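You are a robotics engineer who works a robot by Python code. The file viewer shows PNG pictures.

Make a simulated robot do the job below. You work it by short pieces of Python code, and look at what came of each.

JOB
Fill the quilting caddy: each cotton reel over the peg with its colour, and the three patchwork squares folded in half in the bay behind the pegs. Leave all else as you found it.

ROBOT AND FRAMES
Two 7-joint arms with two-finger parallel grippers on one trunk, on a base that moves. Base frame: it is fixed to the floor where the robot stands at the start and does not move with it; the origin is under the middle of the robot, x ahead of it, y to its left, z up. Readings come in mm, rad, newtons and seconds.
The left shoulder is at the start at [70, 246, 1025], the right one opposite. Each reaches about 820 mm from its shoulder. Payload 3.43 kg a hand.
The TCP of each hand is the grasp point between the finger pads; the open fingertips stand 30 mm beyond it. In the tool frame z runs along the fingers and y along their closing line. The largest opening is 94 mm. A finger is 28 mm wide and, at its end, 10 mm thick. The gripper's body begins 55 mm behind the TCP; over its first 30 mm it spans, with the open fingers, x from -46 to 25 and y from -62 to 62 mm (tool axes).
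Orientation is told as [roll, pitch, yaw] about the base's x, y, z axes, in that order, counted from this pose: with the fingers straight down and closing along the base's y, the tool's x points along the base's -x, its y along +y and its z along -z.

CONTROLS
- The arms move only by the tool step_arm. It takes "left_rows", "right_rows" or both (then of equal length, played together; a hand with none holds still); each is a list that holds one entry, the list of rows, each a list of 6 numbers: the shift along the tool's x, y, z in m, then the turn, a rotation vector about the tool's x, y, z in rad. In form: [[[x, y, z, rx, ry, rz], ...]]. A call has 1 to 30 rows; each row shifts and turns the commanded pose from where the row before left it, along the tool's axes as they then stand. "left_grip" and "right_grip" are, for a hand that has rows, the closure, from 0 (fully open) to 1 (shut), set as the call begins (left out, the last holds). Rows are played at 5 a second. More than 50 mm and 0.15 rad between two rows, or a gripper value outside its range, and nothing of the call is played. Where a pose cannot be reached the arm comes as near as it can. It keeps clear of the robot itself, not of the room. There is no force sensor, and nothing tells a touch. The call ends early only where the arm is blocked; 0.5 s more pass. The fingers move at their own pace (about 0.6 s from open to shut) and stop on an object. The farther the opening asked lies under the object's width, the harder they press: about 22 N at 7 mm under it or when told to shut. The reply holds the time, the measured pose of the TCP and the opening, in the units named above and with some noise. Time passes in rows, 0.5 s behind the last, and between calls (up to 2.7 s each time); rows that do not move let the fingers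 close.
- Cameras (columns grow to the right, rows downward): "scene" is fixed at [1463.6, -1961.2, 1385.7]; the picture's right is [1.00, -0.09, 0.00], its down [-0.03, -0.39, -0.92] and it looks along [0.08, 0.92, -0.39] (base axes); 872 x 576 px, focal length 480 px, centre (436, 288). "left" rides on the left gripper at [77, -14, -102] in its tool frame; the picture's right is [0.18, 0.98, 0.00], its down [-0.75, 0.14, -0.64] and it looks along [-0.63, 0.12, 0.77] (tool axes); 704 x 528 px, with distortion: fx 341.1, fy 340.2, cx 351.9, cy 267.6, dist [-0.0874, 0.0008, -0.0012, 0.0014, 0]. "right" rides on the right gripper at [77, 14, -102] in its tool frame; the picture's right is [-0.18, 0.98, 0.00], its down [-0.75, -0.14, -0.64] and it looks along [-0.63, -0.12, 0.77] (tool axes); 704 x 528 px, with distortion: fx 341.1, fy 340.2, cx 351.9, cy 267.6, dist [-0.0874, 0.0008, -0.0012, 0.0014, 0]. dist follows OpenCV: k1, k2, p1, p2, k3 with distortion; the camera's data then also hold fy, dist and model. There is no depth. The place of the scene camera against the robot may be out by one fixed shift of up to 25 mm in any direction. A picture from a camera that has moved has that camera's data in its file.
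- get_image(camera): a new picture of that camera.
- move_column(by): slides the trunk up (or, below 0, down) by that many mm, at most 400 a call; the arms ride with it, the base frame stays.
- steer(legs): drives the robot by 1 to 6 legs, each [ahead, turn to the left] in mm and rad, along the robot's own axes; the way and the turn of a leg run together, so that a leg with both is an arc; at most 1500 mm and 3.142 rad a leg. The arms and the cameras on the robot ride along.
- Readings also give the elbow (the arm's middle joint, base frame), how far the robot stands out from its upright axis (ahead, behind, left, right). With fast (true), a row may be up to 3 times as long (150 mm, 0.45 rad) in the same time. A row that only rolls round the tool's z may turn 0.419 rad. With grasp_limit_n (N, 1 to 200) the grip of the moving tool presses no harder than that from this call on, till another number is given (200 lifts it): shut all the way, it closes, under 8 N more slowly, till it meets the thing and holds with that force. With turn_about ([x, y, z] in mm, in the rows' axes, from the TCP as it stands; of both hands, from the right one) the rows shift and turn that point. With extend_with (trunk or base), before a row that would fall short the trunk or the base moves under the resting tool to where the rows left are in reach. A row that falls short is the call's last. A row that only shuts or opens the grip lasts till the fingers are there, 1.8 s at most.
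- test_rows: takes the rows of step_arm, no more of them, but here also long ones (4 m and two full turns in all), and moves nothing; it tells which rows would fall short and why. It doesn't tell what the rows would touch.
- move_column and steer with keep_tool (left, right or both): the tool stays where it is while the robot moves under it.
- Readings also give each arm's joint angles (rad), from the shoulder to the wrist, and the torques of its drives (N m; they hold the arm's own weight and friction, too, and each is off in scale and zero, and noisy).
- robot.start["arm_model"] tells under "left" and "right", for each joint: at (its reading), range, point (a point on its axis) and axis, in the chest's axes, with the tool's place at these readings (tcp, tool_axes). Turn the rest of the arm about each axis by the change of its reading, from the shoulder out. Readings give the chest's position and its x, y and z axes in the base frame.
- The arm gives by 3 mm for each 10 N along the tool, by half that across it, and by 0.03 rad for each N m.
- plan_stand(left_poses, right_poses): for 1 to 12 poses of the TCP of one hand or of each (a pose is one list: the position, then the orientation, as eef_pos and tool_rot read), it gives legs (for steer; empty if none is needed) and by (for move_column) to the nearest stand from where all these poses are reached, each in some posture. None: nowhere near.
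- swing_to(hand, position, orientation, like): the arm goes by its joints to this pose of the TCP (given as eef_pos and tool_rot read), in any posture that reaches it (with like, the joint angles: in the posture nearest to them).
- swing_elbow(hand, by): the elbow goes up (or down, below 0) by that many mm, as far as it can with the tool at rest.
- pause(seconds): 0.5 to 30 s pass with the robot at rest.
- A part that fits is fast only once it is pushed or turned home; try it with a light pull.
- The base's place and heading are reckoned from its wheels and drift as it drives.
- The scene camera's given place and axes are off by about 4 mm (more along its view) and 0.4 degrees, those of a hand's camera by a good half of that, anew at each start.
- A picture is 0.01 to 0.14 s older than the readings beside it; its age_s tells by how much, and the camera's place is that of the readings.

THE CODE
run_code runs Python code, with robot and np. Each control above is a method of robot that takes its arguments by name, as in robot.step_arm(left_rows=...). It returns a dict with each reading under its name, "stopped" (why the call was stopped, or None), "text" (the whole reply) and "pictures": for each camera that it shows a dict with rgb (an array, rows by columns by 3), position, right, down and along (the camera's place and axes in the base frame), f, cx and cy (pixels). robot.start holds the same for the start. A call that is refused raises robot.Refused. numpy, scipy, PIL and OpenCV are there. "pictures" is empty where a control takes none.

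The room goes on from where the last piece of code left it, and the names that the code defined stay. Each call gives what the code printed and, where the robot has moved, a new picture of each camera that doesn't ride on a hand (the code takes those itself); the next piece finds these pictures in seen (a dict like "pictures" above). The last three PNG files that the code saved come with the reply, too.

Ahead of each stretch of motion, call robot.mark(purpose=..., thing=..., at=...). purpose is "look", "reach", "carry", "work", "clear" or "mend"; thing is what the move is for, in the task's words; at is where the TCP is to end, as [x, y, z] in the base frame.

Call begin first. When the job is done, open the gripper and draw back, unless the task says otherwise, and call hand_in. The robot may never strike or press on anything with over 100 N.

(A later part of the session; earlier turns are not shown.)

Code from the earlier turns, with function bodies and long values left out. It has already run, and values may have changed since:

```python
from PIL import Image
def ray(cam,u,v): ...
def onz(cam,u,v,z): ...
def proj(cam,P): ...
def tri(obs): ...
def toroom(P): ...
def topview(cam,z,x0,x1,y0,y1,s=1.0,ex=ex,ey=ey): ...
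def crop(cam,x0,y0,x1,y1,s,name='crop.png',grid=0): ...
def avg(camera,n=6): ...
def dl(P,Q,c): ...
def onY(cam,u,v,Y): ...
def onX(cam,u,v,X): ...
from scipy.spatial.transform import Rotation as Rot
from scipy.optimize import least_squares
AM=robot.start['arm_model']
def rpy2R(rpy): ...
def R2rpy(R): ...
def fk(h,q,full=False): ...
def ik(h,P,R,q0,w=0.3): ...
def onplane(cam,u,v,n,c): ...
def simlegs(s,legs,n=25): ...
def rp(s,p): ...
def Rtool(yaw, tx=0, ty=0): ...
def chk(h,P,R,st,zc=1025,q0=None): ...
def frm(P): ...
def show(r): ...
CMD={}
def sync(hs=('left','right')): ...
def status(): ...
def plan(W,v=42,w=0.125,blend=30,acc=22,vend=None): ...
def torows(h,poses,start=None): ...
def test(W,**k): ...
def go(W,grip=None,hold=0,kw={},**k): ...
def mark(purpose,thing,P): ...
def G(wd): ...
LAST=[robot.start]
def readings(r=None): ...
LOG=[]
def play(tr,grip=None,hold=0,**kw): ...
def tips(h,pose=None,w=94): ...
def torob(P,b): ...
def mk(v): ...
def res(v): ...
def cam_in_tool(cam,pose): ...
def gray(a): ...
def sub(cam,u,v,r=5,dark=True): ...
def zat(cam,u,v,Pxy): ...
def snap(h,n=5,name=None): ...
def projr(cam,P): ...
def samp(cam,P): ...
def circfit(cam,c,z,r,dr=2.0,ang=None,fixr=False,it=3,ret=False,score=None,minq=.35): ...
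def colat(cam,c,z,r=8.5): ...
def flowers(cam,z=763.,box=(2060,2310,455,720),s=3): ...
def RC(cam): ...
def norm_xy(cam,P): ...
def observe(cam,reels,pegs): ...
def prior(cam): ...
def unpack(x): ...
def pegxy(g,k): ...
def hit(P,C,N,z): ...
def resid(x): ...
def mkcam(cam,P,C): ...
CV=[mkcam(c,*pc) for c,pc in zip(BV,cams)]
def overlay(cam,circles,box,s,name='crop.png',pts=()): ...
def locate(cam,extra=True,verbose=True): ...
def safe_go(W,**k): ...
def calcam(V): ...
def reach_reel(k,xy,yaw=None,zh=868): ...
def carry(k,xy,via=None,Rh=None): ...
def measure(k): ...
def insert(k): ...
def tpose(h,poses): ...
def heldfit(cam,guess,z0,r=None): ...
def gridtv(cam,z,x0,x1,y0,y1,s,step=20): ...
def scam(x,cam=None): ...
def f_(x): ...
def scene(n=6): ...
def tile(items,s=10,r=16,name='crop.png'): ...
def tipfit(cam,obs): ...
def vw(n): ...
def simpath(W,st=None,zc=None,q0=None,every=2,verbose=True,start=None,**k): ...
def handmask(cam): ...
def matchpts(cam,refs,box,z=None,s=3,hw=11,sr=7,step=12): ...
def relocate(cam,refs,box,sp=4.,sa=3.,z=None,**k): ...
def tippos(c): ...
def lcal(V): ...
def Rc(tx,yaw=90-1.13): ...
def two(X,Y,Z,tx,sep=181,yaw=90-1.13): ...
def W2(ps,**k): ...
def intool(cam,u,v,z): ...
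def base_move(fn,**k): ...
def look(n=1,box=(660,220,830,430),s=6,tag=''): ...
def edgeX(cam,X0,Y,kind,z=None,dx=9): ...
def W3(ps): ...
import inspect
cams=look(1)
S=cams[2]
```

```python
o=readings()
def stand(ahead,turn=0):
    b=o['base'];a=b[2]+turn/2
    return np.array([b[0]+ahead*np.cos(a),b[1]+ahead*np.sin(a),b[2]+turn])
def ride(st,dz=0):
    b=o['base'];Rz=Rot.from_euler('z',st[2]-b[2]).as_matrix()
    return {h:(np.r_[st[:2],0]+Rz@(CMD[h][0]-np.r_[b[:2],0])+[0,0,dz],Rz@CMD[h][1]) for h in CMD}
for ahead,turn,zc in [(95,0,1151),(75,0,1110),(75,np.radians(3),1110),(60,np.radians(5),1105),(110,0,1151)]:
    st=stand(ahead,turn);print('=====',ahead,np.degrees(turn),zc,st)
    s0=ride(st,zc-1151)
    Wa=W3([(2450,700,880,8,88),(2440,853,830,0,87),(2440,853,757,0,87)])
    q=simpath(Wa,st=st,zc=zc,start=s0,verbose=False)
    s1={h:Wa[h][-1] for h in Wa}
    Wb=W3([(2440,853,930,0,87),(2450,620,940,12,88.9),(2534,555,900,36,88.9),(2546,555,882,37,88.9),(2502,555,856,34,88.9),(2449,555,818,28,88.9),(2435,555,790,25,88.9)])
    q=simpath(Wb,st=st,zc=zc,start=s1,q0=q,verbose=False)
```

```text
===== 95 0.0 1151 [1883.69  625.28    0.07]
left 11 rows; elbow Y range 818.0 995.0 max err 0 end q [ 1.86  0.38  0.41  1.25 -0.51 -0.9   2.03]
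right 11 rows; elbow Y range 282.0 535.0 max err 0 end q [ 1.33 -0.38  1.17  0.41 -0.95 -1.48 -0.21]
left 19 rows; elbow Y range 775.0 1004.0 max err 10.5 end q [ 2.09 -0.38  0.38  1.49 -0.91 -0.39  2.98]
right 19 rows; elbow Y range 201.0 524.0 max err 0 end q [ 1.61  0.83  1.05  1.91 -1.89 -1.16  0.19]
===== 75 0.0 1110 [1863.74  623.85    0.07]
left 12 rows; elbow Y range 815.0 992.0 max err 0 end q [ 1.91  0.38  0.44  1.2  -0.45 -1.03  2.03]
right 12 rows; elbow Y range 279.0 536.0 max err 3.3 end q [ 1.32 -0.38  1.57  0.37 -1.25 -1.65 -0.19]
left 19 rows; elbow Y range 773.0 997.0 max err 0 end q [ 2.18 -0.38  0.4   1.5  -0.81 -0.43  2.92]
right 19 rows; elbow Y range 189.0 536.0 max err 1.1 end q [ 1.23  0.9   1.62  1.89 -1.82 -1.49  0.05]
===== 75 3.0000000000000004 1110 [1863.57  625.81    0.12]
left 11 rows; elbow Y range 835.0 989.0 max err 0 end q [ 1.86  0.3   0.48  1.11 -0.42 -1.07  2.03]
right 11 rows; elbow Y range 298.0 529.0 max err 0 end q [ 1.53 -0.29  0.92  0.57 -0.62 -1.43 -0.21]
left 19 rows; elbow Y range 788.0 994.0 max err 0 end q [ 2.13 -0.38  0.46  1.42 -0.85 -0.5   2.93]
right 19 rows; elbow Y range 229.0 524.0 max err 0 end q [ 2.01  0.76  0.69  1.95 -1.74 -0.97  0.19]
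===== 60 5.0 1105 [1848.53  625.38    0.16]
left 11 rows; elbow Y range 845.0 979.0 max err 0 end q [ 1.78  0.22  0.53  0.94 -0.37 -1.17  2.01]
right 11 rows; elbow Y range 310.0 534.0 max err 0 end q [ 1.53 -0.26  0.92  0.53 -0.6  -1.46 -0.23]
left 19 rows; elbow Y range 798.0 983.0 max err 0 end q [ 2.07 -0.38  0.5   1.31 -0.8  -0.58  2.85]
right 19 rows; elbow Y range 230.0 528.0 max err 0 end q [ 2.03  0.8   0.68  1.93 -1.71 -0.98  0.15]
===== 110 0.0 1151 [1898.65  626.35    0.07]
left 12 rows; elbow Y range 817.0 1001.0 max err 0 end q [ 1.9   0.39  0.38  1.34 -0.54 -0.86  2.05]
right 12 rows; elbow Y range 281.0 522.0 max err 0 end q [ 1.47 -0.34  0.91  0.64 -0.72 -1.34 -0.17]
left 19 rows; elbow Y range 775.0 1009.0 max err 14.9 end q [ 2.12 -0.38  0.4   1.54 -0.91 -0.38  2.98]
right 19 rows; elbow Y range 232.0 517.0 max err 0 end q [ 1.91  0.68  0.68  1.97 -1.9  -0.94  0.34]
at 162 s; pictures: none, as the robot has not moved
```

```python
for c,r in LOG[-32:]:
    o_=readings(r);print(r['time'],'L',o_['left'][0].round(),np.degrees(R2rpy(o_['left'][1])).round(),'el',o_['left_elbow'].round(),o_['left_q'],'| R',o_['right'][0].round(),o_['right_q'],'zc',round(o_['zc']),r['stopped'])
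```

```text
83.7 L [2079.  810.  900.] [-0.  0.  4.] el [1952.  866. 1395.] [ 2.68 -0.01  0.27  2.37 -0.23 -0.39  0.67] | R [2354.  352.  827.] [ 1.99  0.36  0.26  1.28 -0.3  -0.93 -0.58] zc 1150 None
87.0 L [2079.  810.  900.] [-0.  0.  4.] el [1952.  866. 1395.] [ 2.68 -0.01  0.27  2.37 -0.23 -0.39  0.67] | R [2088.  453.  810.] [ 2.37 -0.14  0.16  2.33 -0.51 -0.03 -0.27] zc 1150 None
88.0 L [2079.  811.  900.] [-0.  0.  4.] el [1952.  866. 1395.] [ 2.68 -0.01  0.27  2.37 -0.23 -0.39  0.67] | R [2088.  453.  810.] [ 2.36 -0.14  0.16  2.33 -0.51 -0.03 -0.27] zc 1150 None
91.0 L [2079.  811.  900.] [-0.  0.  4.] el [1952.  866. 1395.] [ 2.68 -0.01  0.27  2.37 -0.24 -0.39  0.66] | R [2359.  542.  866.] [ 1.98 -0.01  0.39  1.14 -0.17 -1.07 -0.26] zc 1151 None
92.5 L [2080.  811.  900.] [-0.  0.  4.] el [1952.  866. 1395.] [ 2.68 -0.01  0.27  2.37 -0.24 -0.39  0.66] | R [2358.  541.  828.] [ 1.89 -0.03  0.38  1.09 -0.19 -1.02 -0.28] zc 1151 None
93.0 L [2080.  811.  900.] [-0.  0.  4.] el [1952.  866. 1395.] [ 2.68 -0.01  0.27  2.37 -0.24 -0.39  0.66] | R [2358.  541.  828.] [ 1.89 -0.03  0.38  1.09 -0.19 -1.02 -0.28] zc 1151 None
96.3 L [2079.  810.  900.] [-0.  0.  4.] el [1952.  866. 1395.] [ 2.68 -0.01  0.27  2.37 -0.24 -0.39  0.66] | R [2087.  372.  808.] [ 2.35  0.06 -0.07  2.36 -0.68  0.01 -0.42] zc 1150 None
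97.2 L [2079.  810.  900.] [-0.  0.  4.] el [1952.  866. 1395.] [ 2.68 -0.01  0.27  2.37 -0.24 -0.39  0.66] | R [2087.  372.  808.] [ 2.35  0.06 -0.07  2.36 -0.68  0.01 -0.43] zc 1150 None
100.4 L [2079.  810.  900.] [-0.  0.  4.] el [1952.  866. 1395.] [ 2.68 -0.01  0.27  2.37 -0.24 -0.39  0.66] | R [2358.  588.  865.] [ 1.93 -0.11  0.41  1.03 -0.12 -1.12 -0.2 ] zc 1150 None
101.9 L [2079.  811.  900.] [-0.  0.  4.] el [1952.  866. 1395.] [ 2.68 -0.01  0.27  2.37 -0.24 -0.39  0.66] | R [2358.  587.  826.] [ 1.83 -0.13  0.39  0.96 -0.14 -1.08 -0.22] zc 1150 None
102.4 L [2079.  811.  900.] [-0.  0.  4.] el [1952.  866. 1395.] [ 2.68 -0.01  0.27  2.37 -0.24 -0.39  0.66] | R [2359.  587.  826.] [ 1.83 -0.13  0.39  0.96 -0.14 -1.08 -0.22] zc 1150 None
105.6 L [2186.  948.  830.] [-0. -0. 89.] el [2035.  897. 1321.] [ 2.29  0.03 -0.13  1.9   0.31 -0.45  1.31] | R [2182.  765.  832.] [ 1.84 -0.28  0.86  1.28 -0.7  -1.11  0.09] zc 1150 None
106.8 L [2185.  948.  791.] [-0. -0. 89.] el [2054.  903. 1287.] [ 2.16  0.05 -0.12  1.83  0.3  -0.39  1.28] | R [2180.  767.  791.] [ 1.71 -0.29  0.85  1.21 -0.81 -1.1   0.1 ] zc 1151 None
108.2 L [2183.  948.  791.] [ 0. -0. 89.] el [2056.  902. 1285.] [ 2.16  0.05 -0.11  1.83  0.3  -0.38  1.28] | R [2179.  767.  791.] [ 1.71 -0.29  0.85  1.21 -0.81 -1.09  0.1 ] zc 1151 None
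110.7 L [2184.  948.  925.] [ 0. -0. 89.] el [1984.  880. 1378.] [ 2.55 -0.02 -0.16  1.98  0.36 -0.69  1.38] | R [2181.  766.  924.] [ 2.   -0.18  1.01  1.37 -0.61 -1.29  0.15] zc 1150 None
115.8 L [2224.  951.  925.] [ 0. -0. 89.] el [2009.  952. 1372.] [ 2.58  0.24 -0.02  1.98 -0.15 -0.71  1.79] | R [2222.  770.  924.] [ 2.   -0.18  1.01  1.37 -0.61 -1.29  0.15] zc 1150 stopped in row 1 (left hand): the arm was blocked; the commanded pose is now the measured one
118.9 L [2275.  715.  970.] [-6.  0. 89.] el [2018.  814. 1373.] [ 2.59 -0.21  0.38  1.77  0.11 -0.8   2.19] | R [2268.  535.  972.] [ 2.27  0.51  0.82  1.93 -0.83 -1.23 -0.04] zc 1150 None
122.5 L [2512.  646.  908.] [-38.  -0.  89.] el [2110.  774. 1189.] [ 1.83 -0.4   0.2   0.74 -0.48 -0.59  2.51] | R [2507.  465.  909.] [ 1.9   0.41  0.73  1.32 -1.57 -0.73 -0.16] zc 1150 None
126.3 L [2455.  647.  851.] [-35.   0.  89.] el [2117.  808. 1200.] [ 1.84 -0.25  0.49  1.05 -1.17 -0.59  2.99] | R [2451.  466.  854.] [ 1.9   0.45  0.66  1.52 -1.79 -0.72  0.12] zc 1150 None
128.5 L [2424.  647.  808.] [-30.   0.  89.] el [2121.  805. 1186.] [ 1.8  -0.26  0.46  1.09 -1.14 -0.57  3.  ] | R [2418.  466.  809.] [ 1.83  0.45  0.65  1.54 -1.79 -0.71  0.12] zc 1150 None
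129.2 L [2422.  647.  807.] [-30.   0.  89.] el [2121.  805. 1186.] [ 1.8  -0.26  0.46  1.09 -1.14 -0.57  3.  ] | R [2418.  465.  809.] [ 1.83  0.45  0.65  1.54 -1.78 -0.71  0.12] zc 1150 None
131.1 L [2390.  647.  880.] [-22.   0.  89.] el [2111.  832. 1244.] [ 2.   -0.14  0.63  1.28 -0.91 -0.78  2.87] | R [2386.  464.  883.] [ 2.05  0.54  0.68  1.7  -1.39 -0.88 -0.11] zc 1150 None
134.3 L [2185.  689.  792.] [-0.  0. 87.] el [2095.  817. 1274.] [ 2.14 -0.21  0.47  1.85 -0.67 -0.48  2.74] | R [2173.  506.  792.] [ 1.97  0.45  0.61  2.09 -1.39 -0.85  0.25] zc 1151 None
139.5 L [2185.  689.  792.] [-0.  0. 87.] el [2095.  817. 1274.] [ 2.14 -0.21  0.47  1.84 -0.66 -0.48  2.74] | R [2175.  509.  791.] [ 1.97  0.45  0.61  2.09 -1.39 -0.85  0.25] zc 1150 None
140.6 L [2185.  689.  792.] [-0.  0. 87.] el [2095.  817. 1274.] [ 2.14 -0.21  0.47  1.84 -0.66 -0.48  2.73] | R [2175.  508.  805.] [ 2.01  0.46  0.61  2.11 -1.35 -0.87  0.23] zc 1150 None
142.3 L [2185.  689.  792.] [-0.  0. 87.] el [2095.  817. 1274.] [ 2.14 -0.21  0.47  1.85 -0.66 -0.48  2.73] | R [2174.  509.  791.] [ 1.97  0.46  0.61  2.09 -1.39 -0.86  0.25] zc 1149 None
147.4 L [2185.  689.  792.] [-0.  0. 87.] el [2095.  817. 1274.] [ 2.14 -0.21  0.47  1.85 -0.66 -0.48  2.73] | R [2176.  509.  791.] [ 1.96  0.46  0.61  2.09 -1.39 -0.86  0.24] zc 1149 None
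150.7 L [2263.  674.  981.] [-6. -0. 88.] el [2042.  861. 1363.] [ 2.48 -0.03  0.64  1.74 -0.32 -0.94  2.63] | R [2255.  493.  979.] [ 2.36  0.64  0.75  2.04 -0.86 -1.24 -0.06] zc 1150 None
154.5 L [2516.  646.  922.] [-38.   0.  89.] el [2119.  786. 1188.] [ 1.81 -0.33  0.37  0.69 -0.65 -0.67  2.55] | R [2513.  465.  922.] [ 1.92  0.41  0.75  1.29 -1.53 -0.75 -0.2 ] zc 1152 None
159.0 L [2422.  646.  816.] [-28.   0.  89.] el [2111.  772. 1202.] [ 1.87 -0.39  0.28  1.08 -0.7  -0.48  2.72] | R [2419.  465.  814.] [ 1.85  0.45  0.65  1.53 -1.69 -0.71  0.04] zc 1151 None
159.6 L [2422.  646.  816.] [-28.   0.  89.] el [2111.  772. 1202.] [ 1.87 -0.39  0.28  1.08 -0.7  -0.48  2.72] | R [2419.  465.  814.] [ 1.85  0.45  0.65  1.53 -1.69 -0.71  0.04] zc 1151 None
161.6 L [2393.  645.  886.] [-20.   0.  89.] el [2098.  797. 1258.] [ 2.07 -0.27  0.46  1.24 -0.54 -0.7   2.62] | R [2388.  465.  886.] [ 2.04  0.53  0.69  1.67 -1.31 -0.9  -0.17] zc 1151 None
at 162 s; pictures: none, as the robot has not moved
```

```python
def ikq2(h,P,R,st,zc,q0,q2):
    Rz=Rot.from_euler('z',st[2]).as_matrix();o_=np.array([st[0],st[1],zc]);Pc=Rz.T@(np.array(P)-o_);Rc_=Rz.T@R
    def f(q):
        p,r=fk(h,q);return np.r_[p-Pc,200*Rot.from_matrix(r@Rc_.T).as_rotvec(),200*(q[1]-q2)]
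    s=least_squares(f,q0,max_nfev=80);pts=fk(h,s.x,True)[2]@Rz.T+o_
    return s.x,round(np.linalg.norm(s.fun),1),pts
for ahead,turn,zc in [(95,0,1151),(75,3,1110),(60,5,1105)]:
    st=stand(ahead,np.radians(turn));print('=====',ahead,turn,zc,st)
    for p in [(2440,853,757,0,87),(2440,853,930,0,87),(2440,720,935,5,88),(2450,600,940,14,88.9),(2534,555,900,38,88.9),(2502,555,856,36,88.9),(2435,555,790,28,88.9)]:
        P,R=two(*p[:4],yaw=p[4])[0];print(p)
        q=o['left_q']
        for q2 in (-.38,-.2,0,.15):
            q,e,pts=ikq2('left',P,R,st,zc,q,q2);print('   ',q,e,'el',pts[3].round(),'sh',pts[1].round(),'wr',pts[5].round())
```

```text
] wr [2373.  648. 1035.]
    [ 1.91  0.    0.81  1.45 -1.64 -0.88  3.42] 0.0 el [2217.  875. 1227.] sh [1936.  876. 1151.] wr [2373.  648. 1035.]
    [ 1.7   0.15  1.08  1.45 -1.77 -1.12  3.38] 0.0 el [2223.  914. 1175.] sh [1936.  876. 1151.] wr [2373.  648. 1035.]
(2435, 555, 790, 28, 88.9)
    [ 2.09 -0.38  0.42  1.56 -1.38 -0.42  3.46] 0.0 el [2186.  775. 1260.] sh [1936.  876. 1151.] wr [2333.  648.  986.]
    [ 1.99 -0.2   0.57  1.56 -1.53 -0.63  3.51] 0.0 el [2206.  822. 1243.] sh [1936.  876. 1151.] wr [2333.  648.  986.]
    [ 1.83  0.    0.78  1.56 -1.65 -0.89  3.51] 0.0 el [2222.  875. 1206.] sh [1936.  876. 1151.] wr [2333.  648.  986.]
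    [ 1.65  0.15  1.01  1.56 -1.75 -1.12  3.47] 0.0 el [2224.  915. 1157.] sh [1936.  876. 1151.] wr [2333.  648.  986.]
===== 75 3 1110 [1863.57  625.81    0.12]
(2440, 853, 757, 0, 87)
    [ 1.81 -0.38 -0.61  1.11  1.18 -1.13  1.31] 0.0 el [2185.  822. 1153.] sh [1903.  879. 1110.] wr [2445.  943.  979.]
    [ 1.91 -0.2  -0.29  1.11  0.72 -1.    1.44] 0.0 el [2185.  865. 1177.] sh [1903.  879. 1110.] wr [2445.  943.  979.]
    [ 1.93 -0.    0.01  1.11  0.24 -0.96  1.66] 0.0 el [2182.  913. 1185.] sh [1903.  879. 1110.] wr [2445.  943.  979.]
    [ 1.92  0.15  0.23  1.11 -0.1  -0.99  1.84] 0.0 el [2176.  950. 1180.] sh [1903.  879. 1110.] wr [2445.  943.  979.]
(2440, 853, 930, 0, 87)
    [ 2.19 -0.38 -0.54  1.21  1.11 -1.43  1.46] 0.0 el [2150.  816. 1250.] sh [1903.  879. 1110.] wr [2445.  943. 1152.]
    [ 2.27 -0.2  -0.26  1.21  0.73 -1.32  1.58] 0.0 el [2143.  858. 1272.] sh [1903.  879. 1110.] wr [2445.  943. 1152.]
    [ 2.3   0.    0.01  1.21  0.35 -1.28  1.76] 0.0 el [2137.  908. 1280.] sh [1903.  879. 1110.] wr [2445.  943. 1152.]
    [ 2.28  0.15  0.21  1.21  0.08 -1.31  1.92] 0.0 el [2133.  945. 1275.] sh [1903.  879. 1110.] wr [2445.  943. 1152.]
(2440, 720, 935, 5, 88)
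    [ 2.41 -0.38 -0.05  1.33  0.68 -1.16  1.77] 0.0 el [2116.  799. 1290.] sh [1903.  879. 1110.] wr [2424.  811. 1156.]
    [ 2.4  -0.2   0.16  1.33  0.34 -1.12  1.95] 0.0 el [2122.  844. 1298.] sh [1903.  879. 1110.] wr [2424.  811. 1156.]
    [ 2.34  0.    0.39  1.33 -0.03 -1.15  2.18] 0.0 el [2129.  896. 1292.] sh [1903.  879. 1110.] wr [2424.  811. 1156.]
    [ 2.26  0.15  0.59  1.33 -0.29 -1.24  2.36] 0.0 el [2135.  935. 1275.] sh [1903.  879. 1110.] wr [2424.  811. 1156.]
(2450, 600, 940, 14, 88.9)
    [ 2.44 -0.38  0.31  1.31  0.24 -0.96  2.18] 0.0 el [2108.  788. 1295.] sh [1903.  879. 1110.] wr [2398.  691. 1155.]
    [ 2.36 -0.2   0.52  1.31 -0.14 -1.    2.41] 0.0 el [2126.  834. 1291.] sh [1903.  879. 1110.] wr [2398.  692. 1155.]
    [ 2.2   0.    0.8   1.31 -0.55 -1.16  2.69] 0.0 el [2149.  888. 1265.] sh [1903.  879. 1110.] wr [2398.  692. 1155.]
    [ 1.99  0.15  1.12  1.31 -0.86 -1.41  2.89] 0.0 el [2169.  929. 1216.] sh [1903.  879. 1110.] wr [2398.  692. 1155.]
(2534, 555, 900, 38, 88.9)
    [ 2.2  -0.38  0.43  1.2  -0.76 -0.54  2.79] 0.0 el [2145.  789. 1243.] sh [1903.  879. 1110.] wr [2399.  648. 1075.]
    [ 2.08 -0.2   0.68  1.2  -1.14 -0.73  3.  ] 0.0 el [2166.  835. 1227.] sh [1903.  879. 1110.] wr [2399.  648. 1075.]
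    [ 1.84  0.    1.07  1.2  -1.5  -1.06  3.1 ] 0.0 el [2186.  888. 1174.] sh [1903.  879. 1110.] wr [2399.  648. 1075.]
    [ 1.49  0.12  1.57  1.24 -1.83 -1.39  3.07] 8.3 el [2190.  920. 1087.] sh [1903.  879. 1110.] wr [2395.  655. 1074.]
(2502, 555, 856, 36, 88.9)
    [ 2.18 -0.38  0.45  1.32 -0.97 -0.49  3.  ] 0.0 el [2147.  789. 1239.] sh [1903.  879. 1110.] wr [2373.  648. 1035.]
    [ 2.07 -0.2   0.66  1.32 -1.28 -0.69  3.16] 0.0 el [2168.  836. 1222.] sh [1903.  879. 1110.] wr [2373.  648. 1035.]
    [ 1.85  0.    0.98  1.32 -1.54 -1.    3.22] 0.0 el [2186.  889. 1175.] sh [1903.  879. 1110.] wr [2373.  648. 1035.]
    [ 1.4   0.14  1.57  1.33 -1.89 -1.44  3.15] 1.4 el [2185.  927. 1061.] sh [1903.  879. 1110.] wr [2373.  649. 1035.]
(2435, 555, 790, 28, 88.9)
    [ 2.14 -0.38  0.47  1.47 -1.06 -0.47  3.12] 0.0 el [2152.  789. 1231.] sh [1903.  879. 1110.] wr [2333.  648.  986.]
    [ 2.02 -0.2   0.65  1.47 -1.32 -0.68  3.27] 0.0 el [2172.  837. 1212.] sh [1903.  879. 1110.] wr [2333.  648.  986.]
    [ 1.83 -0.    0.91  1.47 -1.52 -0.97  3.32] 0.0 el [2188.  891. 1166.] sh [1903.  879. 1110.] wr [2333.  648.  986.]
    [ 1.55  0.15  1.24  1.47 -1.7  -1.28  3.31] 0.0 el [2189.  930. 1096.] sh [1903.  879. 1110.] wr [2333.  648.  986.]
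===== 60 5 1105 [1848.53  625.38    0.16]
(2440, 853, 757, 0, 87)
    [ 1.74 -0.38 -0.67  0.94  1.21 -1.23  1.41] 0.0 el [2165.  834. 1129.] sh [1879.  880. 1105.] wr [2445.  943.  979.]
    [ 1.84 -0.2  -0.27  0.94  0.69 -1.11  1.54] 0.0 el [2166.  875. 1153.] sh [1879.  880. 1105.] wr [2445.  943.  979.]
    [ 1.86  0.    0.09  0.94  0.18 -1.08  1.75] 0.0 el [2162.  922. 1158.] sh [1879.  880. 1105.] wr [2445.  943.  979.]
    [ 1.82  0.15  0.38  0.94 -0.19 -1.13  1.92] 0.0 el [2156.  957. 1149.] sh [1879.  880. 1105.] wr [2445.  943.  979.]
(2440, 853, 930, 0, 87)
    [ 2.11 -0.38 -0.58  1.04  1.16 -1.52  1.54] 0.0 el [2138.  828. 1226.] sh [1879.  880. 1105.] wr [2445.  943. 1152.]
    [ 2.19 -0.2  -0.24  1.04  0.74 -1.42  1.66] 0.0 el [2132.  869. 1248.] sh [1879.  880. 1105.] wr [2445.  943. 1152.]
    [ 2.21  0.    0.09  1.04  0.32 -1.39  1.84] 0.0 el [2126.  917. 1254.] sh [1879.  880. 1105.] wr [2445.  943. 1152.]
    [ 2.18  0.15  0.34  1.04  0.02 -1.43  1.99] 0.0 el [2123.  953. 1246.] sh [1879.  880. 1105.] wr [2445.  943. 1152.]
(2440, 720, 935, 5, 88)
    [ 2.33 -0.38 -0.04  1.18  0.66 -1.24  1.84] 0.0 el [2108.  809. 1270.] sh [1879.  880. 1105.] wr [2424.  811. 1156.]
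    [ 2.32 -0.2   0.21  1.18  0.3  -1.21  2.01] 0.0 el [2113.  853. 1276.] sh [1879.  880. 1105.] wr [2424.  811. 1156.]
    [ 2.24  0.    0.49  1.18 -0.09 -1.26  2.24] 0.0 el [2120.  904. 1265.] sh [1879.  880. 1105.] wr [2424.  811. 1156.]
    [ 2.14  0.15  0.75  1.18 -0.38 -1.38  2.42] 0.0 el [2127.  943. 1242.] sh [1879.  880. 1105.] wr [2424.  811. 1156.]
(2450, 600, 940, 14, 88.9)
    [ 2.36 -0.38  0.34  1.16  0.19 -1.05  2.23] 0.0 el [2102.  797. 1273.] sh [1879.  880. 1105.] wr [2398.  691. 1155.]
    [ 2.26 -0.2   0.6   1.16 -0.21 -1.11  2.46] 0.0 el [2119.  843. 1264.] sh [1879.  880. 1105.] wr [2398.  692. 1155.]
    [ 2.06  0.    0.97  1.16 -0.67 -1.32  2.73] 0.0 el [2142.  897. 1227.] sh [1879.  880. 1105.] wr [2398.  692. 1155.]
    [ 1.67  0.14  1.57  1.19 -1.13 -1.75  2.99] 3.8 el [2163.  935. 1135.] sh [1879.  880. 1105.] wr [2395.  694. 1155.]
(2534, 555, 900, 38, 88.9)
    [ 2.1  -0.38  0.49  1.05 -0.75 -0.63  2.73] 0.0 el [2135.  799. 1217.] sh [1879.  880. 1105.] wr [2399.  648. 1075.]
    [ 1.96 -0.2   0.81  1.05 -1.17 -0.85  2.92] 0.0 el [2154.  844. 1193.] sh [1879.  880. 1105.] wr [2399.  648. 1075.]
    [ 1.51 -0.01  1.57  1.06 -1.8  -1.35  2.97] 1.8 el [2169.  894. 1086.] sh [1879.  880. 1105.] wr [2398.  650. 1074.]
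    [ 1.5   0.08  1.57  1.17 -1.84 -1.31  2.99] 21.8 el [2166.  918. 1084.] sh [1879.  880. 1105.] wr [2387.  665. 1072.]
(2502, 555, 856, 36, 88.9)
    [ 2.11 -0.38  0.49  1.19 -0.91 -0.56  2.89] 0.0 el [2135.  799. 1217.] sh [1879.  880. 1105.] wr [2373.  648. 1035.]
    [ 1.97 -0.2   0.75  1.19 -1.26 -0.78  3.06] 0.0 el [2153.  845. 1195.] sh [1879.  880. 1105.] wr [2373.  648. 1035.]
    [ 1.68 -0.    1.2   1.19 -1.63 -1.14  3.11] 0.0 el [2168.  898. 1126.] sh [1879.  880. 1105.] wr [2373.  648. 1035.]
    [ 1.41  0.1   1.57  1.26 -1.89 -1.36  3.07] 13.9 el [2162.  925. 1059.] sh [1879.  880. 1105.] wr [2366.  659. 1034.]
(2435, 555, 790, 28, 88.9)
    [ 2.09 -0.38  0.5   1.36 -0.98 -0.54  3.  ] 0.0 el [2137.  799. 1213.] sh [1879.  880. 1105.] wr [2333.  648.  986.]
    [ 1.96 -0.2   0.71  1.36 -1.27 -0.75  3.16] 0.0 el [2155.  846. 1190.] sh [1879.  880. 1105.] wr [2333.  648.  986.]
    [ 1.72  0.    1.03  1.36 -1.54 -1.07  3.23] 0.0 el [2168.  900. 1133.] sh [1879.  880. 1105.] wr [2333.  648.  986.]
    [ 1.29  0.14  1.57  1.38 -1.86 -1.49  3.17] 4.2 el [2153.  933. 1024.] sh [1879.  880. 1105.] wr [2331.  651.  986.]
at 162 s; pictures: none, as the robot has not moved
```

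```python
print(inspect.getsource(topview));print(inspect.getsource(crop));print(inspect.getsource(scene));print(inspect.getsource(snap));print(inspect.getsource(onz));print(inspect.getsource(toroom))
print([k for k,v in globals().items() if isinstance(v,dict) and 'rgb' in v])
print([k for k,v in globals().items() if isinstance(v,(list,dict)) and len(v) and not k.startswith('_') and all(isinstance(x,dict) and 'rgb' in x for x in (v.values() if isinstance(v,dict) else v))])
s0=robot.start['pictures']['scene']
Image.fromarray(s0['rgb']).resize((1744,1152),Image.LANCZOS).save('full.png')
print(robot.start['stands out'])
```

```text
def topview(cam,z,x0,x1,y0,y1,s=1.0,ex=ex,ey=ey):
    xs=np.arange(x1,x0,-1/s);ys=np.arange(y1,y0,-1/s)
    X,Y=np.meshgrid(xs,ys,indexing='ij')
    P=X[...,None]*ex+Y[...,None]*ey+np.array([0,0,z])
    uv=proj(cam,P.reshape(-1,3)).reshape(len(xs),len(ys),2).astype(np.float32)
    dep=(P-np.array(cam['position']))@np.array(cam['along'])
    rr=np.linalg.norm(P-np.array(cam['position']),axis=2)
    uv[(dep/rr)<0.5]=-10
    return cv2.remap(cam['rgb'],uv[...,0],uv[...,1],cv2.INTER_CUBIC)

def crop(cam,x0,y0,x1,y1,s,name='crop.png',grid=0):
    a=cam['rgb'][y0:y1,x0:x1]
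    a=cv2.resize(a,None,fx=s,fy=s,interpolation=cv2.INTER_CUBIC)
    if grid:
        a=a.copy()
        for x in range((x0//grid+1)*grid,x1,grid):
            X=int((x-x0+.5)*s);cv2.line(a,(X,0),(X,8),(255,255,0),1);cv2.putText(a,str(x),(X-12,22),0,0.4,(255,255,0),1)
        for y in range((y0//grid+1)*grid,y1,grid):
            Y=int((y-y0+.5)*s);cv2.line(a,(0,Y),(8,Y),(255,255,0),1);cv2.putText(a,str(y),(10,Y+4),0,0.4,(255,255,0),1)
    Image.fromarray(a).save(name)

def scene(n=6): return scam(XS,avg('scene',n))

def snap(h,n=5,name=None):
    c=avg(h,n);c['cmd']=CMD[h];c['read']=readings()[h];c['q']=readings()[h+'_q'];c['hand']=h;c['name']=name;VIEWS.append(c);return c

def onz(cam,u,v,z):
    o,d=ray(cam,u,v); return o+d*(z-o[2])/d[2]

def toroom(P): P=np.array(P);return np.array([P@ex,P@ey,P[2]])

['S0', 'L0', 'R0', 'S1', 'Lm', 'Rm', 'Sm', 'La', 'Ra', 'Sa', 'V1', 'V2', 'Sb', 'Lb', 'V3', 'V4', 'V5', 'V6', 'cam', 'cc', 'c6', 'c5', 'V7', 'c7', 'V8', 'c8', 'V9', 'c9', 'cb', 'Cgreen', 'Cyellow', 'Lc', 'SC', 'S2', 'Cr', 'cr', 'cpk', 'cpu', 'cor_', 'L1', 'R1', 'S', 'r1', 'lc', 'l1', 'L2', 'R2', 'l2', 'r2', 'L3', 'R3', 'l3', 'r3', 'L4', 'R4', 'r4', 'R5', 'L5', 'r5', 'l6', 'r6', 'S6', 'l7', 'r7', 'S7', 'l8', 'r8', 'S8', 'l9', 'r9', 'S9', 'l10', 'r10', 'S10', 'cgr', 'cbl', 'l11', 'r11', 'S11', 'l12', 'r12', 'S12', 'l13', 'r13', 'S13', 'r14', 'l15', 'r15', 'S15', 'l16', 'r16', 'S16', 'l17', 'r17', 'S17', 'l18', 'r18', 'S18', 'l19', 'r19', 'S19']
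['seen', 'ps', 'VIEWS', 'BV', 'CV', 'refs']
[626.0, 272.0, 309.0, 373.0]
at 162 s; pictures: full.png
```

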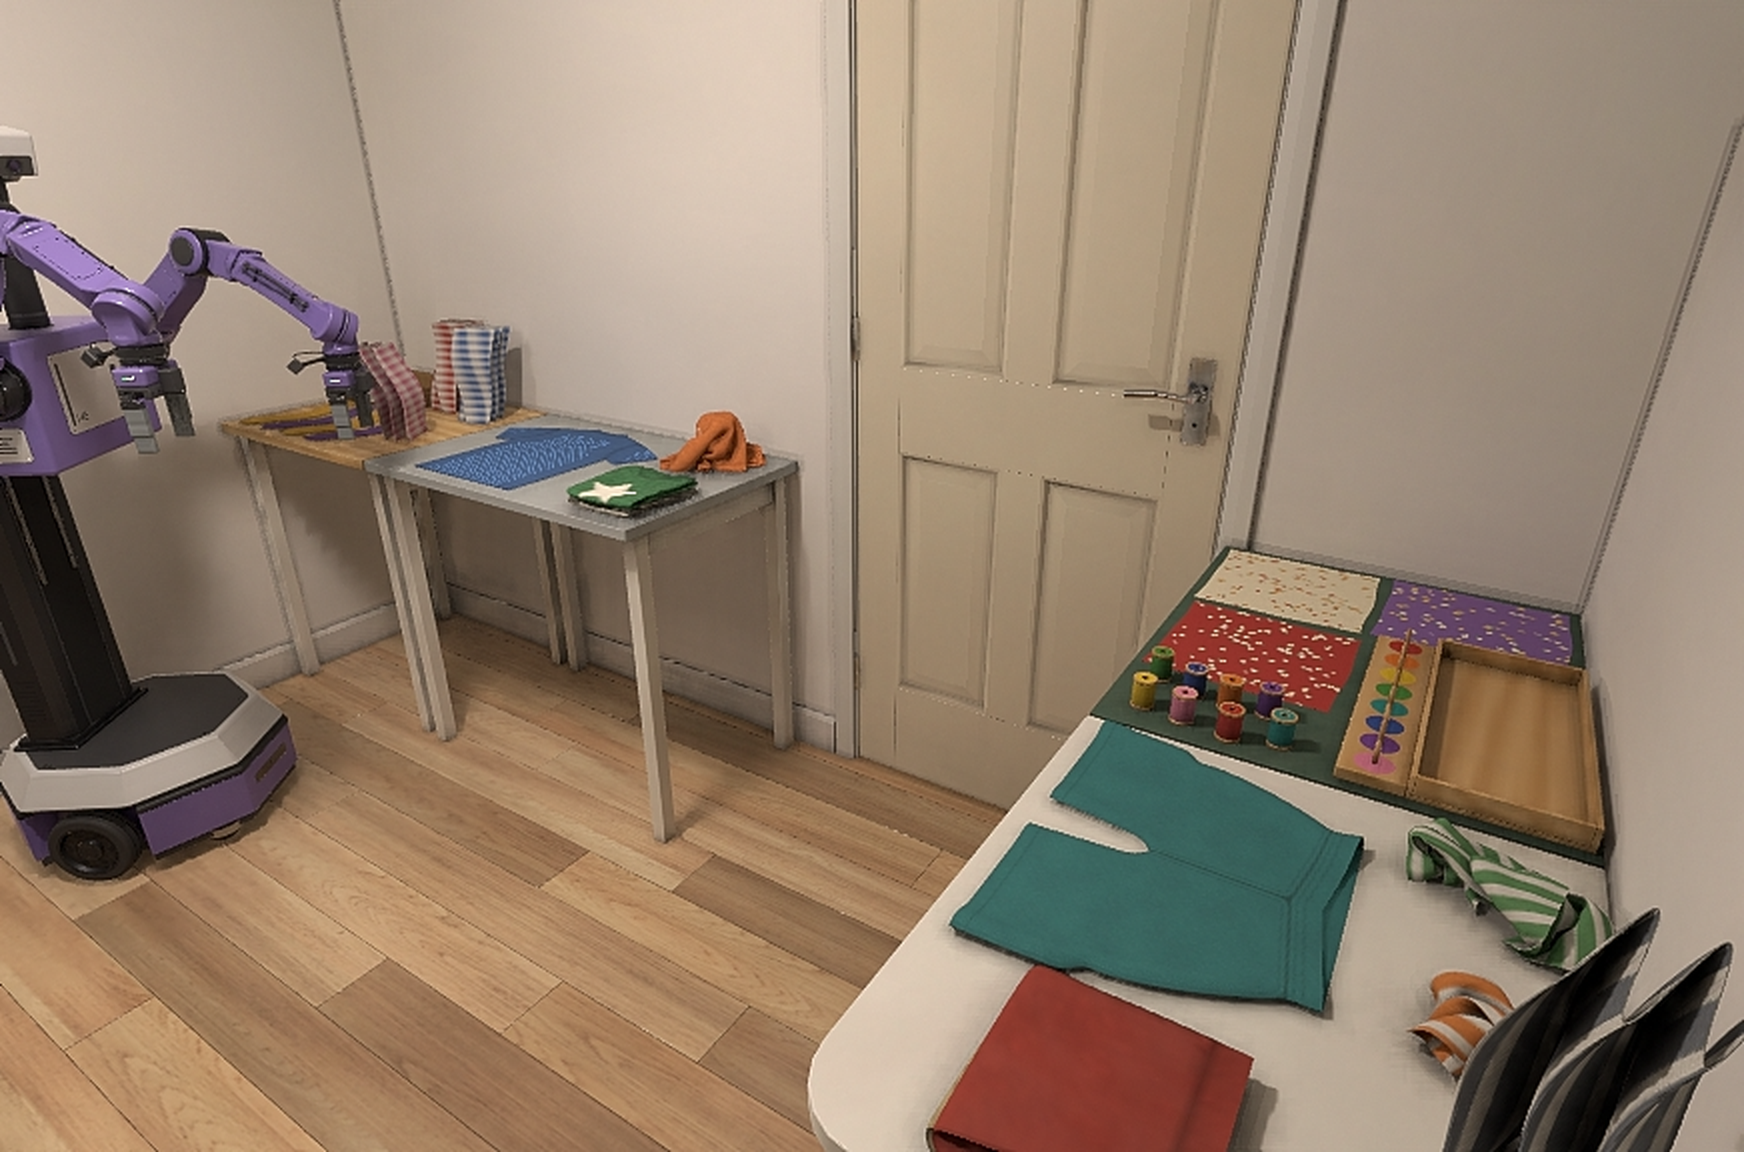

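```python
for z in (180,210):
    print(z,[onz(s0,u/2,v/2,z).round() for u,v in [(140,808),(248,756),(287,720),(15,815)]])
print('wheel',onz(s0,92/2,879/2,0).round())
# margins over stands
def best(h,p,st,zc,q0,q2s):
    P,R=two(*p[:4],yaw=p[4])[0 if h=='left' else 1];out=[]
    q=q0
    for q2 in q2s:
        q,e,pts=ikq2(h,P,R,st,zc,q,q2);out.append((q,e,pts[3]))
    return out
qR=np.array([1.53,-0.29,0.92,0.57,-0.62,-1.43,-0.21])
for ahead,turn,zc in [(60,2,1110),(60,4,1110),(70,2,1110),(70,4,1110),(80,0,1110),(80,2,1110),(80,2,1151),(90,2,1151),(95,0,1151),(105,0,1151)]:
    st=stand(ahead,np.radians(turn));print('==',ahead,turn,zc,st)
    for p in [(2440,853,757,0,87),(2440,853,900,0,87)]:
        for q,e,el in best('right',p,st,zc,qR,(-.36,-.25)): print('   R',p[2],q,e,el.round())
    for p in [(2546,555,882,37,88.9),(2502,555,856,27,88.9),(2435,555,790,20,88.9)]:
        print('   L',p[0],[(q[6].round(2),q[5].round(2),e) for q,e,el in best('left',p,st,zc,o['left_q'],(-.38,-.3,-.2))])
```

```text
(np.float64(2.88), np.float64(-0.76), np.float64(0.0))]
== 60 4 1110 [1848.59  624.86    0.14]
   R 757 [ 1.51 -0.36  0.75  0.41 -0.41 -1.46 -0.3 ] 0.0 [2195.  548. 1072.]
   R 757 [ 1.33 -0.25  1.57  0.46 -1.23 -1.66 -0.15] 1.7 [2201.  528. 1044.]
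   R 900 [ 1.95 -0.36  0.52  0.67  0.09 -1.55 -0.3 ] 0.0 [2190.  542. 1184.]
   R 900 [ 1.85 -0.25  0.88  0.67 -0.3  -1.64 -0.15] 0.0 [2206.  522. 1168.]
   L 2546 [(np.float64(2.68), np.float64(-0.64), np.float64(0.0)), (np.float64(2.78), np.float64(-0.72), np.float64(0.0)), (np.float64(2.87), np.float64(-0.85), np.float64(0.0))]
   L 2502 [(np.float64(2.56), np.float64(-0.73), np.float64(0.0)), (np.float64(2.68), np.float64(-0.8), np.float64(0.0)), (np.float64(2.79), np.float64(-0.91), np.float64(0.0))]
   L 2435 [(np.float64(2.65), np.float64(-0.65), np.float64(0.0)), (np.float64(2.77), np.float64(-0.72), np.float64(0.0)), (np.float64(2.89), np.float64(-0.83), np.float64(0.0))]
== 70 2 1110 [1858.65  624.71    0.11]
   R 757 [ 1.42 -0.36  1.12  0.38 -0.8  -1.55 -0.23] 0.0 [2196.  541. 1059.]
   R 757 [ 1.32 -0.26  1.57  0.53 -1.25 -1.65 -0.11] 4.7 [2206.  517. 1043.]
   R 900 [ 1.92 -0.36  0.66  0.65 -0.05 -1.58 -0.24] 0.0 [2197.  533. 1178.]
   R 900 [ 1.78 -0.25  1.09  0.65 -0.5  -1.72 -0.07] 0.0 [2213.  513. 1154.]
   L 2546 [(np.float64(2.71), np.float64(-0.56), np.float64(0.0)), (np.float64(2.82), np.float64(-0.63), np.float64(0.0)), (np.float64(2.93), np.float64(-0.74), np.float64(0.0))]
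   L 2502 [(np.float64(2.56), np.float64(-0.65), np.float64(0.0)), (np.float64(2.68), np.float64(-0.71), np.float64(0.0)), (np.float64(2.81), np.float64(-0.8), np.float64(0.0))]
   L 2435 [(np.float64(2.66), np.float64(-0.57), np.float64(0.0)), (np.float64(2.79), np.float64(-0.64), np.float64(0.0)), (np.float64(2.92), np.float64(-0.74), np.float64(0.0))]
== 70 4 1110 [1858.53  625.92    0.14]
   R 757 [ 1.63 -0.36  0.56  0.58 -0.23 -1.33 -0.32] 0.0 [2210.  545. 1100.]
   R 757 [ 1.51 -0.25  1.02  0.58 -0.72 -1.46 -0.18] 0.0 [2219.  526. 1078.]
   R 900 [ 2.01 -0.36  0.49  0.77  0.12 -1.48 -0.32] 0.0 [2195.  541. 1201.]
   R 900 [ 1.93 -0.25  0.78  0.77 -0.21 -1.55 -0.18] 0.0 [2212.  520. 1187.]
   L 2546 [(np.float64(2.73), np.float64(-0.62), np.float64(0.0)), (np.float64(2.83), np.float64(-0.7), np.float64(0.0)), (np.float64(2.92), np.float64(-0.82), np.float64(0.0))]
   L 2502 [(np.float64(2.59), np.float64(-0.7), np.float64(0.0)), (np.float64(2.71), np.float64(-0.77), np.float64(0.0)), (np.float64(2.82), np.float64(-0.88), np.float64(0.0))]
   L 2435 [(np.float64(2.69), np.float64(-0.63), np.float64(0.0)), (np.float64(2.81), np.float64(-0.7), np.float64(0.0)), (np.float64(2.93), np.float64(-0.81), np.float64(0.0))]
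== 80 0 1110 [1868.73  624.21    0.07]
   R 757 [ 1.32 -0.36  1.57  0.41 -1.25 -1.66 -0.16] 1.4 [2198.  531. 1044.]
   R 757 [ 1.31 -0.27  1.57  0.58 -1.27 -1.65 -0.08] 8.2 [2211.  507. 1041.]
   R 900 [ 1.88 -0.36  0.82  0.64 -0.21 -1.62 -0.18] 0.0 [2204.  524. 1170.]
   R 900 [ 1.59 -0.25  1.57  0.65 -0.93 -1.93  0.08] 0.3 [2221.  503. 1116.]
   L 2546 [(np.float64(2.74), np.float64(-0.48), np.float64(0.0)), (np.float64(2.87), np.float64(-0.55), np.float64(0.0)), (np.float64(2.98), np.float64(-0.65), np.float64(0.0))]
   L 2502 [(np.float64(2.55), np.float64(-0.57), np.float64(0.0)), (np.float64(2.68), np.float64(-0.62), np.float64(0.0)), (np.float64(2.82), np.float64(-0.71), np.float64(0.0))]
   L 2435 [(np.float64(2.66), np.float64(-0.5), np.float64(0.0)), (np.float64(2.81), np.float64(-0.56), np.float64(0.0)), (np.float64(2.95), np.float64(-0.66), np.float64(0.0))]
== 80 2 1110 [1868.61  625.6     0.11]
   R 757 [ 1.58 -0.36  0.73  0.57 -0.42 -1.38 -0.26] 0.0 [2214.  536. 1091.]
   R 757 [ 1.37 -0.25  1.43  0.57 -1.12 -1.62 -0.09] 0.0 [2219.  516. 1051.]
   R 900 [ 1.99 -0.36  0.61  0.76  0.   -1.51 -0.26] 0.0 [2202.  532. 1195.]
   R 900 [ 1.88 -0.25  0.93  0.76 -0.35 -1.61 -0.11] 0.0 [2220.  511. 1176.]
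   L 2546 [(np.float64(2.76), np.float64(-0.53), np.float64(0.0)), (np.float64(2.87), np.float64(-0.61), np.float64(0.0)), (np.float64(2.97), np.float64(-0.72), np.float64(0.0))]
   L 2502 [(np.float64(2.59), np.float64(-0.62), np.float64(0.0)), (np.float64(2.71), np.float64(-0.68), np.float64(0.0)), (np.float64(2.84), np.float64(-0.78), np.float64(0.0))]
   L 2435 [(np.float64(2.7), np.float64(-0.55), np.float64(0.0)), (np.float64(2.83), np.float64(-0.62), np.float64(0.0)), (np.float64(2.96), np.float64(-0.72), np.float64(0.0))]
== 80 2 1151 [1868.61  625.6     0.11]
   R 757 [ 1.24 -0.36  1.57  0.34 -1.32 -1.57 -0.22] 0.5 [2196.  544. 1067.]
   R 757 [ 1.24 -0.26  1.57  0.52 -1.34 -1.57 -0.14] 5.9 [2210.  518. 1063.]
   R 900 [ 1.9  -0.36  0.61  0.75 -0.09 -1.44 -0.27] 0.0 [2209.  533. 1215.]
   R 900 [ 1.79 -0.25  0.94  0.75 -0.45 -1.55 -0.12] 0.0 [2224.  511. 1194.]
   L 2546 [(np.float64(2.88), np.float64(-0.51), np.float64(0.0)), (np.float64(2.97), np.float64(-0.59), np.float64(0.0)), (np.float64(3.05), np.float64(-0.71), np.float64(0.0))]
   L 2502 [(np.float64(2.67), np.float64(-0.58), np.float64(0.0)), (np.float64(2.79), np.float64(-0.65), np.float64(0.0)), (np.float64(2.91), np.float64(-0.76), np.float64(0.0))]
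   L 2435 [(np.float64(2.8), np.float64(-0.53), np.float64(0.0)), (np.float64(2.91), np.float64(-0.6), np.float64(0.0)), (np.float64(3.02), np.float64(-0.71), np.float64(0.0))]
== 90 2 1151 [1878.57  626.49    0.11]
   R 757 [ 1.47 -0.36  0.78  0.53 -0.55 -1.34 -0.26] 0.0 [2220.  538. 1105.]
   R 757 [ 1.24 -0.25  1.57  0.55 -1.34 -1.6  -0.1 ] 1.0 [2220.  517. 1062.]
   R 900 [ 1.96 -0.36  0.59  0.84 -0.06 -1.38 -0.28] 0.0 [2215.  533. 1229.]
   R 900 [ 1.86 -0.25  0.86  0.84 -0.38 -1.47 -0.14] 0.0 [2232.  511. 1211.]
   L 2546 [(np.float64(2.94), np.float64(-0.49), np.float64(0.0)), (np.float64(3.03), np.float64(-0.58), np.float64(0.0)), (np.float64(3.1), np.float64(-0.7), np.float64(0.0))]
   L 2502 [(np.float64(2.72), np.float64(-0.56), np.float64(0.0)), (np.float64(2.83), np.float64(-0.63), np.float64(0.0)), (np.float64(2.95), np.float64(-0.74), np.float64(0.0))]
   L 2435 [(np.float64(2.85), np.float64(-0.51), np.float64(0.0)), (np.float64(2.96), np.float64(-0.59), np.float64(0.0)), (np.float64(3.07), np.float64(-0.7), np.float64(0.0))]
== 95 0 1151 [1883.69  625.28    0.07]
   R 757 [ 1.23 -0.36  1.57  0.42 -1.34 -1.59 -0.17] 0.1 [2207.  532. 1065.]
   R 757 [ 1.23 -0.26  1.57  0.59 -1.37 -1.58 -0.09] 7.1 [2219.  507. 1060.]
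   R 900 [ 1.9  -0.36  0.72  0.79 -0.2  -1.44 -0.21] 0.0 [2219.  523. 1215.]
   R 900 [ 1.75 -0.25  1.07  0.79 -0.57 -1.59 -0.05] 0.0 [2236.  501. 1187.]
   L 2546 [(np.float64(2.98), np.float64(-0.43), np.float64(0.0)), (np.float64(3.08), np.float64(-0.52), np.float64(0.0)), (np.float64(3.16), np.float64(-0.63), np.float64(0.0))]
   L 2502 [(np.float64(2.71), np.float64(-0.5), np.float64(0.0)), (np.float64(2.84), np.float64(-0.56), np.float64(0.0)), (np.float64(2.97), np.float64(-0.66), np.float64(0.0))]
   L 2435 [(np.float64(2.86), np.float64(-0.45), np.float64(0.0)), (np.float64(2.99), np.float64(-0.53), np.float64(0.0)), (np.float64(3.1), np.float64(-0.64), np.float64(0.0))]
== 105 0 1151 [1893.66  625.99    0.07]
   R 757 [ 1.46 -0.36  0.9   0.58 -0.69 -1.36 -0.2 ] 0.0 [2231.  527. 1103.]
   R 757 [ 1.23 -0.26  1.57  0.63 -1.36 -1.61 -0.06] 2.6 [2230.  505. 1059.]
   R 900 [ 1.95 -0.36  0.69  0.87 -0.16 -1.39 -0.22] 0.0 [2226.  523. 1228.]
   R 900 [ 1.83 -0.25  0.97  0.87 -0.49 -1.51 -0.07] 0.0 [2243.  500. 1204.]
   L 2546 [(np.float64(3.05), np.float64(-0.43), np.float64(0.0)), (np.float64(3.14), np.float64(-0.51), np.float64(0.0)), (np.float64(3.21), np.float64(-0.62), np.float64(0.0))]
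   L 2502 [(np.float64(2.76), np.float64(-0.48), np.float64(0.0)), (np.float64(2.89), np.float64(-0.55), np.float64(0.0)), (np.float64(3.01), np.float64(-0.65), np.float64(0.0))]
   L 2435 [(np.float64(2.93), np.float64(-0.44), np.float64(0.0)), (np.float64(3.05), np.float64(-0.52), np.float64(0.0)), (np.float64(3.15), np.float64(-0.63), np.float64(0.0))]
at 162 s; pictures: none, as the robot has not moved
```

```python
np.set_printoptions(precision=2,suppress=True,linewidth=160)
for z in (180,210):
    print(z,[onz(s0,u/2,v/2,z).round() for u,v in [(140,808),(248,756),(287,720),(15,815)]])
print('wheel',onz(s0,92/2,879/2,0).round())
# greedy model against the last real call
ca,ra=LOG[-2];oa=readings(ra)
simpath(W2([(2420,555,813,27),(2400,555,856,20)]),start=ca,q0={h:oa[h+'_q'] for h in ca},verbose=False);print('real',o['left_q'],o['right_q'])
st=stand(73,np.radians(4));s0r=ride(st);print(st,{h:s0r[h][0] for h in s0r})
Pl,Rl=two(2440,790,860,0,yaw=87)[0]
for q2 in (-.3,-.2,-.15):
    qT,e,pts=ikq2('left',Pl,Rl,st,1151,o['left_q'],q2);print('target',qT,e,pts[3].round())
    q=simpath({'left':[two(2440,853,842,0,yaw=87)[0]]},st=st,zc=1151,start={'left':(Pl,Rl)},q0={'left':qT},verbose=False)
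Rz=Rot.from_euler('z',st[2]).as_matrix();oo=np.array([st[0],st[1],1151])
for t in np.linspace(0,1,6):
    q=o['left_q']*(1-t)+qT*t;P,R,pts=fk('left',q,True);P=Rz@P+oo;R=Rz@R
    print(round(t,1),P.round(),'tip',(P+R[:,2]*31.7).round(),np.degrees(R2rpy(R)).round(),(Rz@pts[3]+oo).round())
```

```text
180 [array([ 116., -230.,  180.]), array([240., -53., 180.]), array([255.,  96., 180.]), array([-121., -232.,  180.])]
210 [array([ 149., -273.,  210.]), array([ 270., -100.,  210.]), array([285.,  45., 210.]), array([ -82., -275.,  210.])]
wheel [ -38. -219.    0.]
left 4 rows; elbow Y range 772.0 802.0 max err 0 end q [ 2.07 -0.25  0.48  1.26 -0.58 -0.7   2.65]
right 4 rows; elbow Y range 262.0 284.0 max err 0 end q [ 2.03  0.54  0.71  1.67 -1.32 -0.92 -0.15]
real [ 2.07 -0.27  0.46  1.24 -0.54 -0.7   2.62] [ 2.04  0.53  0.69  1.67 -1.31 -0.9  -0.17]
[1861.52  626.24    0.14] {'left': array([2460.17,  695.38,  885.79]), 'right': array([2469.23,  514.61,  885.79])}
target [ 2.07 -0.3  -0.18  1.17  0.67 -1.09  1.62] 0.0 [2163.  837. 1259.]
left 4 rows; elbow Y range 843.0 872.0 max err 0 end q [ 2.01 -0.18 -0.22  1.13  0.64 -1.07  1.52]
target [ 2.08 -0.2  -0.04  1.17  0.45 -1.06  1.72] 0.0 [2163.  861. 1264.]
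left 4 rows; elbow Y range 868.0 896.0 max err 0 end q [ 2.02 -0.09 -0.08  1.13  0.42 -1.05  1.61]
target [ 2.08 -0.15  0.03  1.17  0.34 -1.06  1.77] 0.0 [2164.  873. 1265.]
left 4 rows; elbow Y range 880.0 908.0 max err 0 end q [ 2.02 -0.04 -0.01  1.13  0.31 -1.04  1.67]
0.0 [2463.  694.  887.] tip [2474.  694.  857.] [-20.   0.  93.] [2160.  826. 1260.]
0.2 [2463.  740.  883.] tip [2471.  742.  853.] [-16.  -3.  93.] [2162.  836. 1261.]
0.4 [2459.  781.  882.] tip [2465.  784.  850.] [-11.  -5.  92.] [2163.  845. 1262.]
0.6 [2455.  818.  883.] tip [2458.  821.  851.] [-6. -5. 91.] [2163.  854. 1263.]
0.8 [2449.  851.  886.] tip [2451.  853.  854.] [-3. -3. 89.] [2164.  864. 1264.]
1.0 [2445.  880.  892.] tip [2445.  880.  860.] [-0. -0. 87.] [2164.  873. 1265.]
at 162 s; pictures: none, as the robot has not moved
```

```python
PL,PR=two(2440,853,757.1,0,yaw=87)
mark('reach','purple patchwork square',PL[0])
r=base_move(robot.steer,legs=[[73,float(np.radians(4))]])
o=status();print(r['stands out'])
```

```text
None
left: P [2461.93  695.29  885.4 ] rpy [-20.05   0.    92.79] w 14.2 elbow [2163.  828. 1262.] q [ 2.08 -0.27  0.46  1.24 -0.54 -0.7   2.62] | err [ 4.19 -2.11 -0.39] rot [ 0.   -0.05 -0.03]
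right: P [2470.23  514.38  884.2 ] rpy [-19.94   0.11  92.91] w 13.9 elbow [2223.  299. 1246.] q [ 2.04  0.53  0.69  1.67 -1.31 -0.9  -0.17] | err [ 3.58 -2.23 -1.59] rot [-0.12  0.06  0.08]
base [1859.03  628.75] 8.05 zc 1150.8
[633.0, 272.0, 313.0, 456.0]
at 164 s; pictures: scene
```

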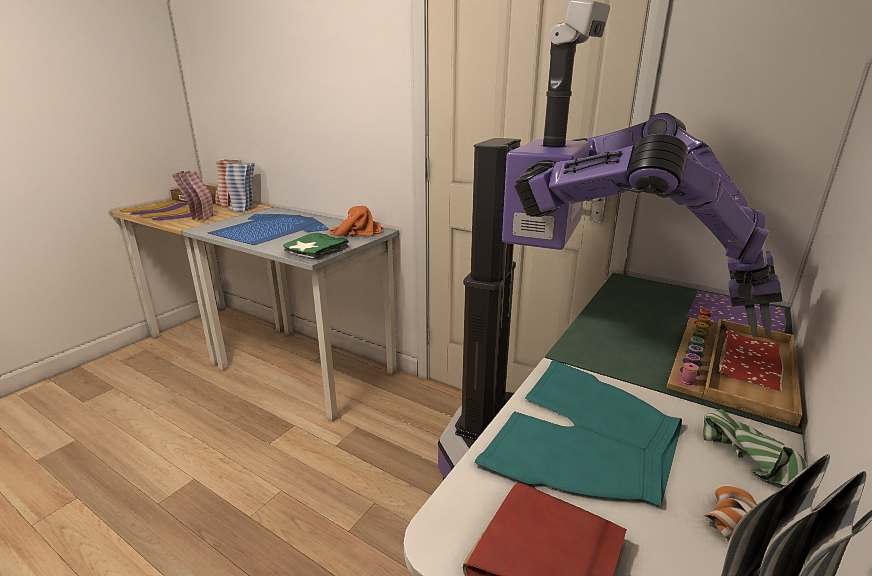

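```python
l20,r20,S20=look(4,tag='20')
o=status()
a=gridtv(r20,790,2300,2590,300,760,2);b=gridtv(cams[1],790,2300,2590,300,760,2)
Image.fromarray(np.vstack([a,b])).save('tv.png')
```

```text
left: P [2461.93  695.29  885.4 ] rpy [-20.05   0.    92.79] w 14.2 elbow [2163.  828. 1262.] q [ 2.08 -0.27  0.46  1.24 -0.54 -0.7   2.62] | err [ 4.19 -2.11 -0.39] rot [ 0.   -0.05 -0.03]
right: P [2470.23  514.38  884.2 ] rpy [-19.94   0.11  92.91] w 13.9 elbow [2223.  299. 1246.] q [ 2.04  0.53  0.69  1.67 -1.31 -0.9  -0.17] | err [ 3.58 -2.23 -1.59] rot [-0.12  0.06  0.08]
base [1859.03  628.75] 8.05 zc 1150.8
at 164 s; pictures: lr.png, crop.png, tv.png
```

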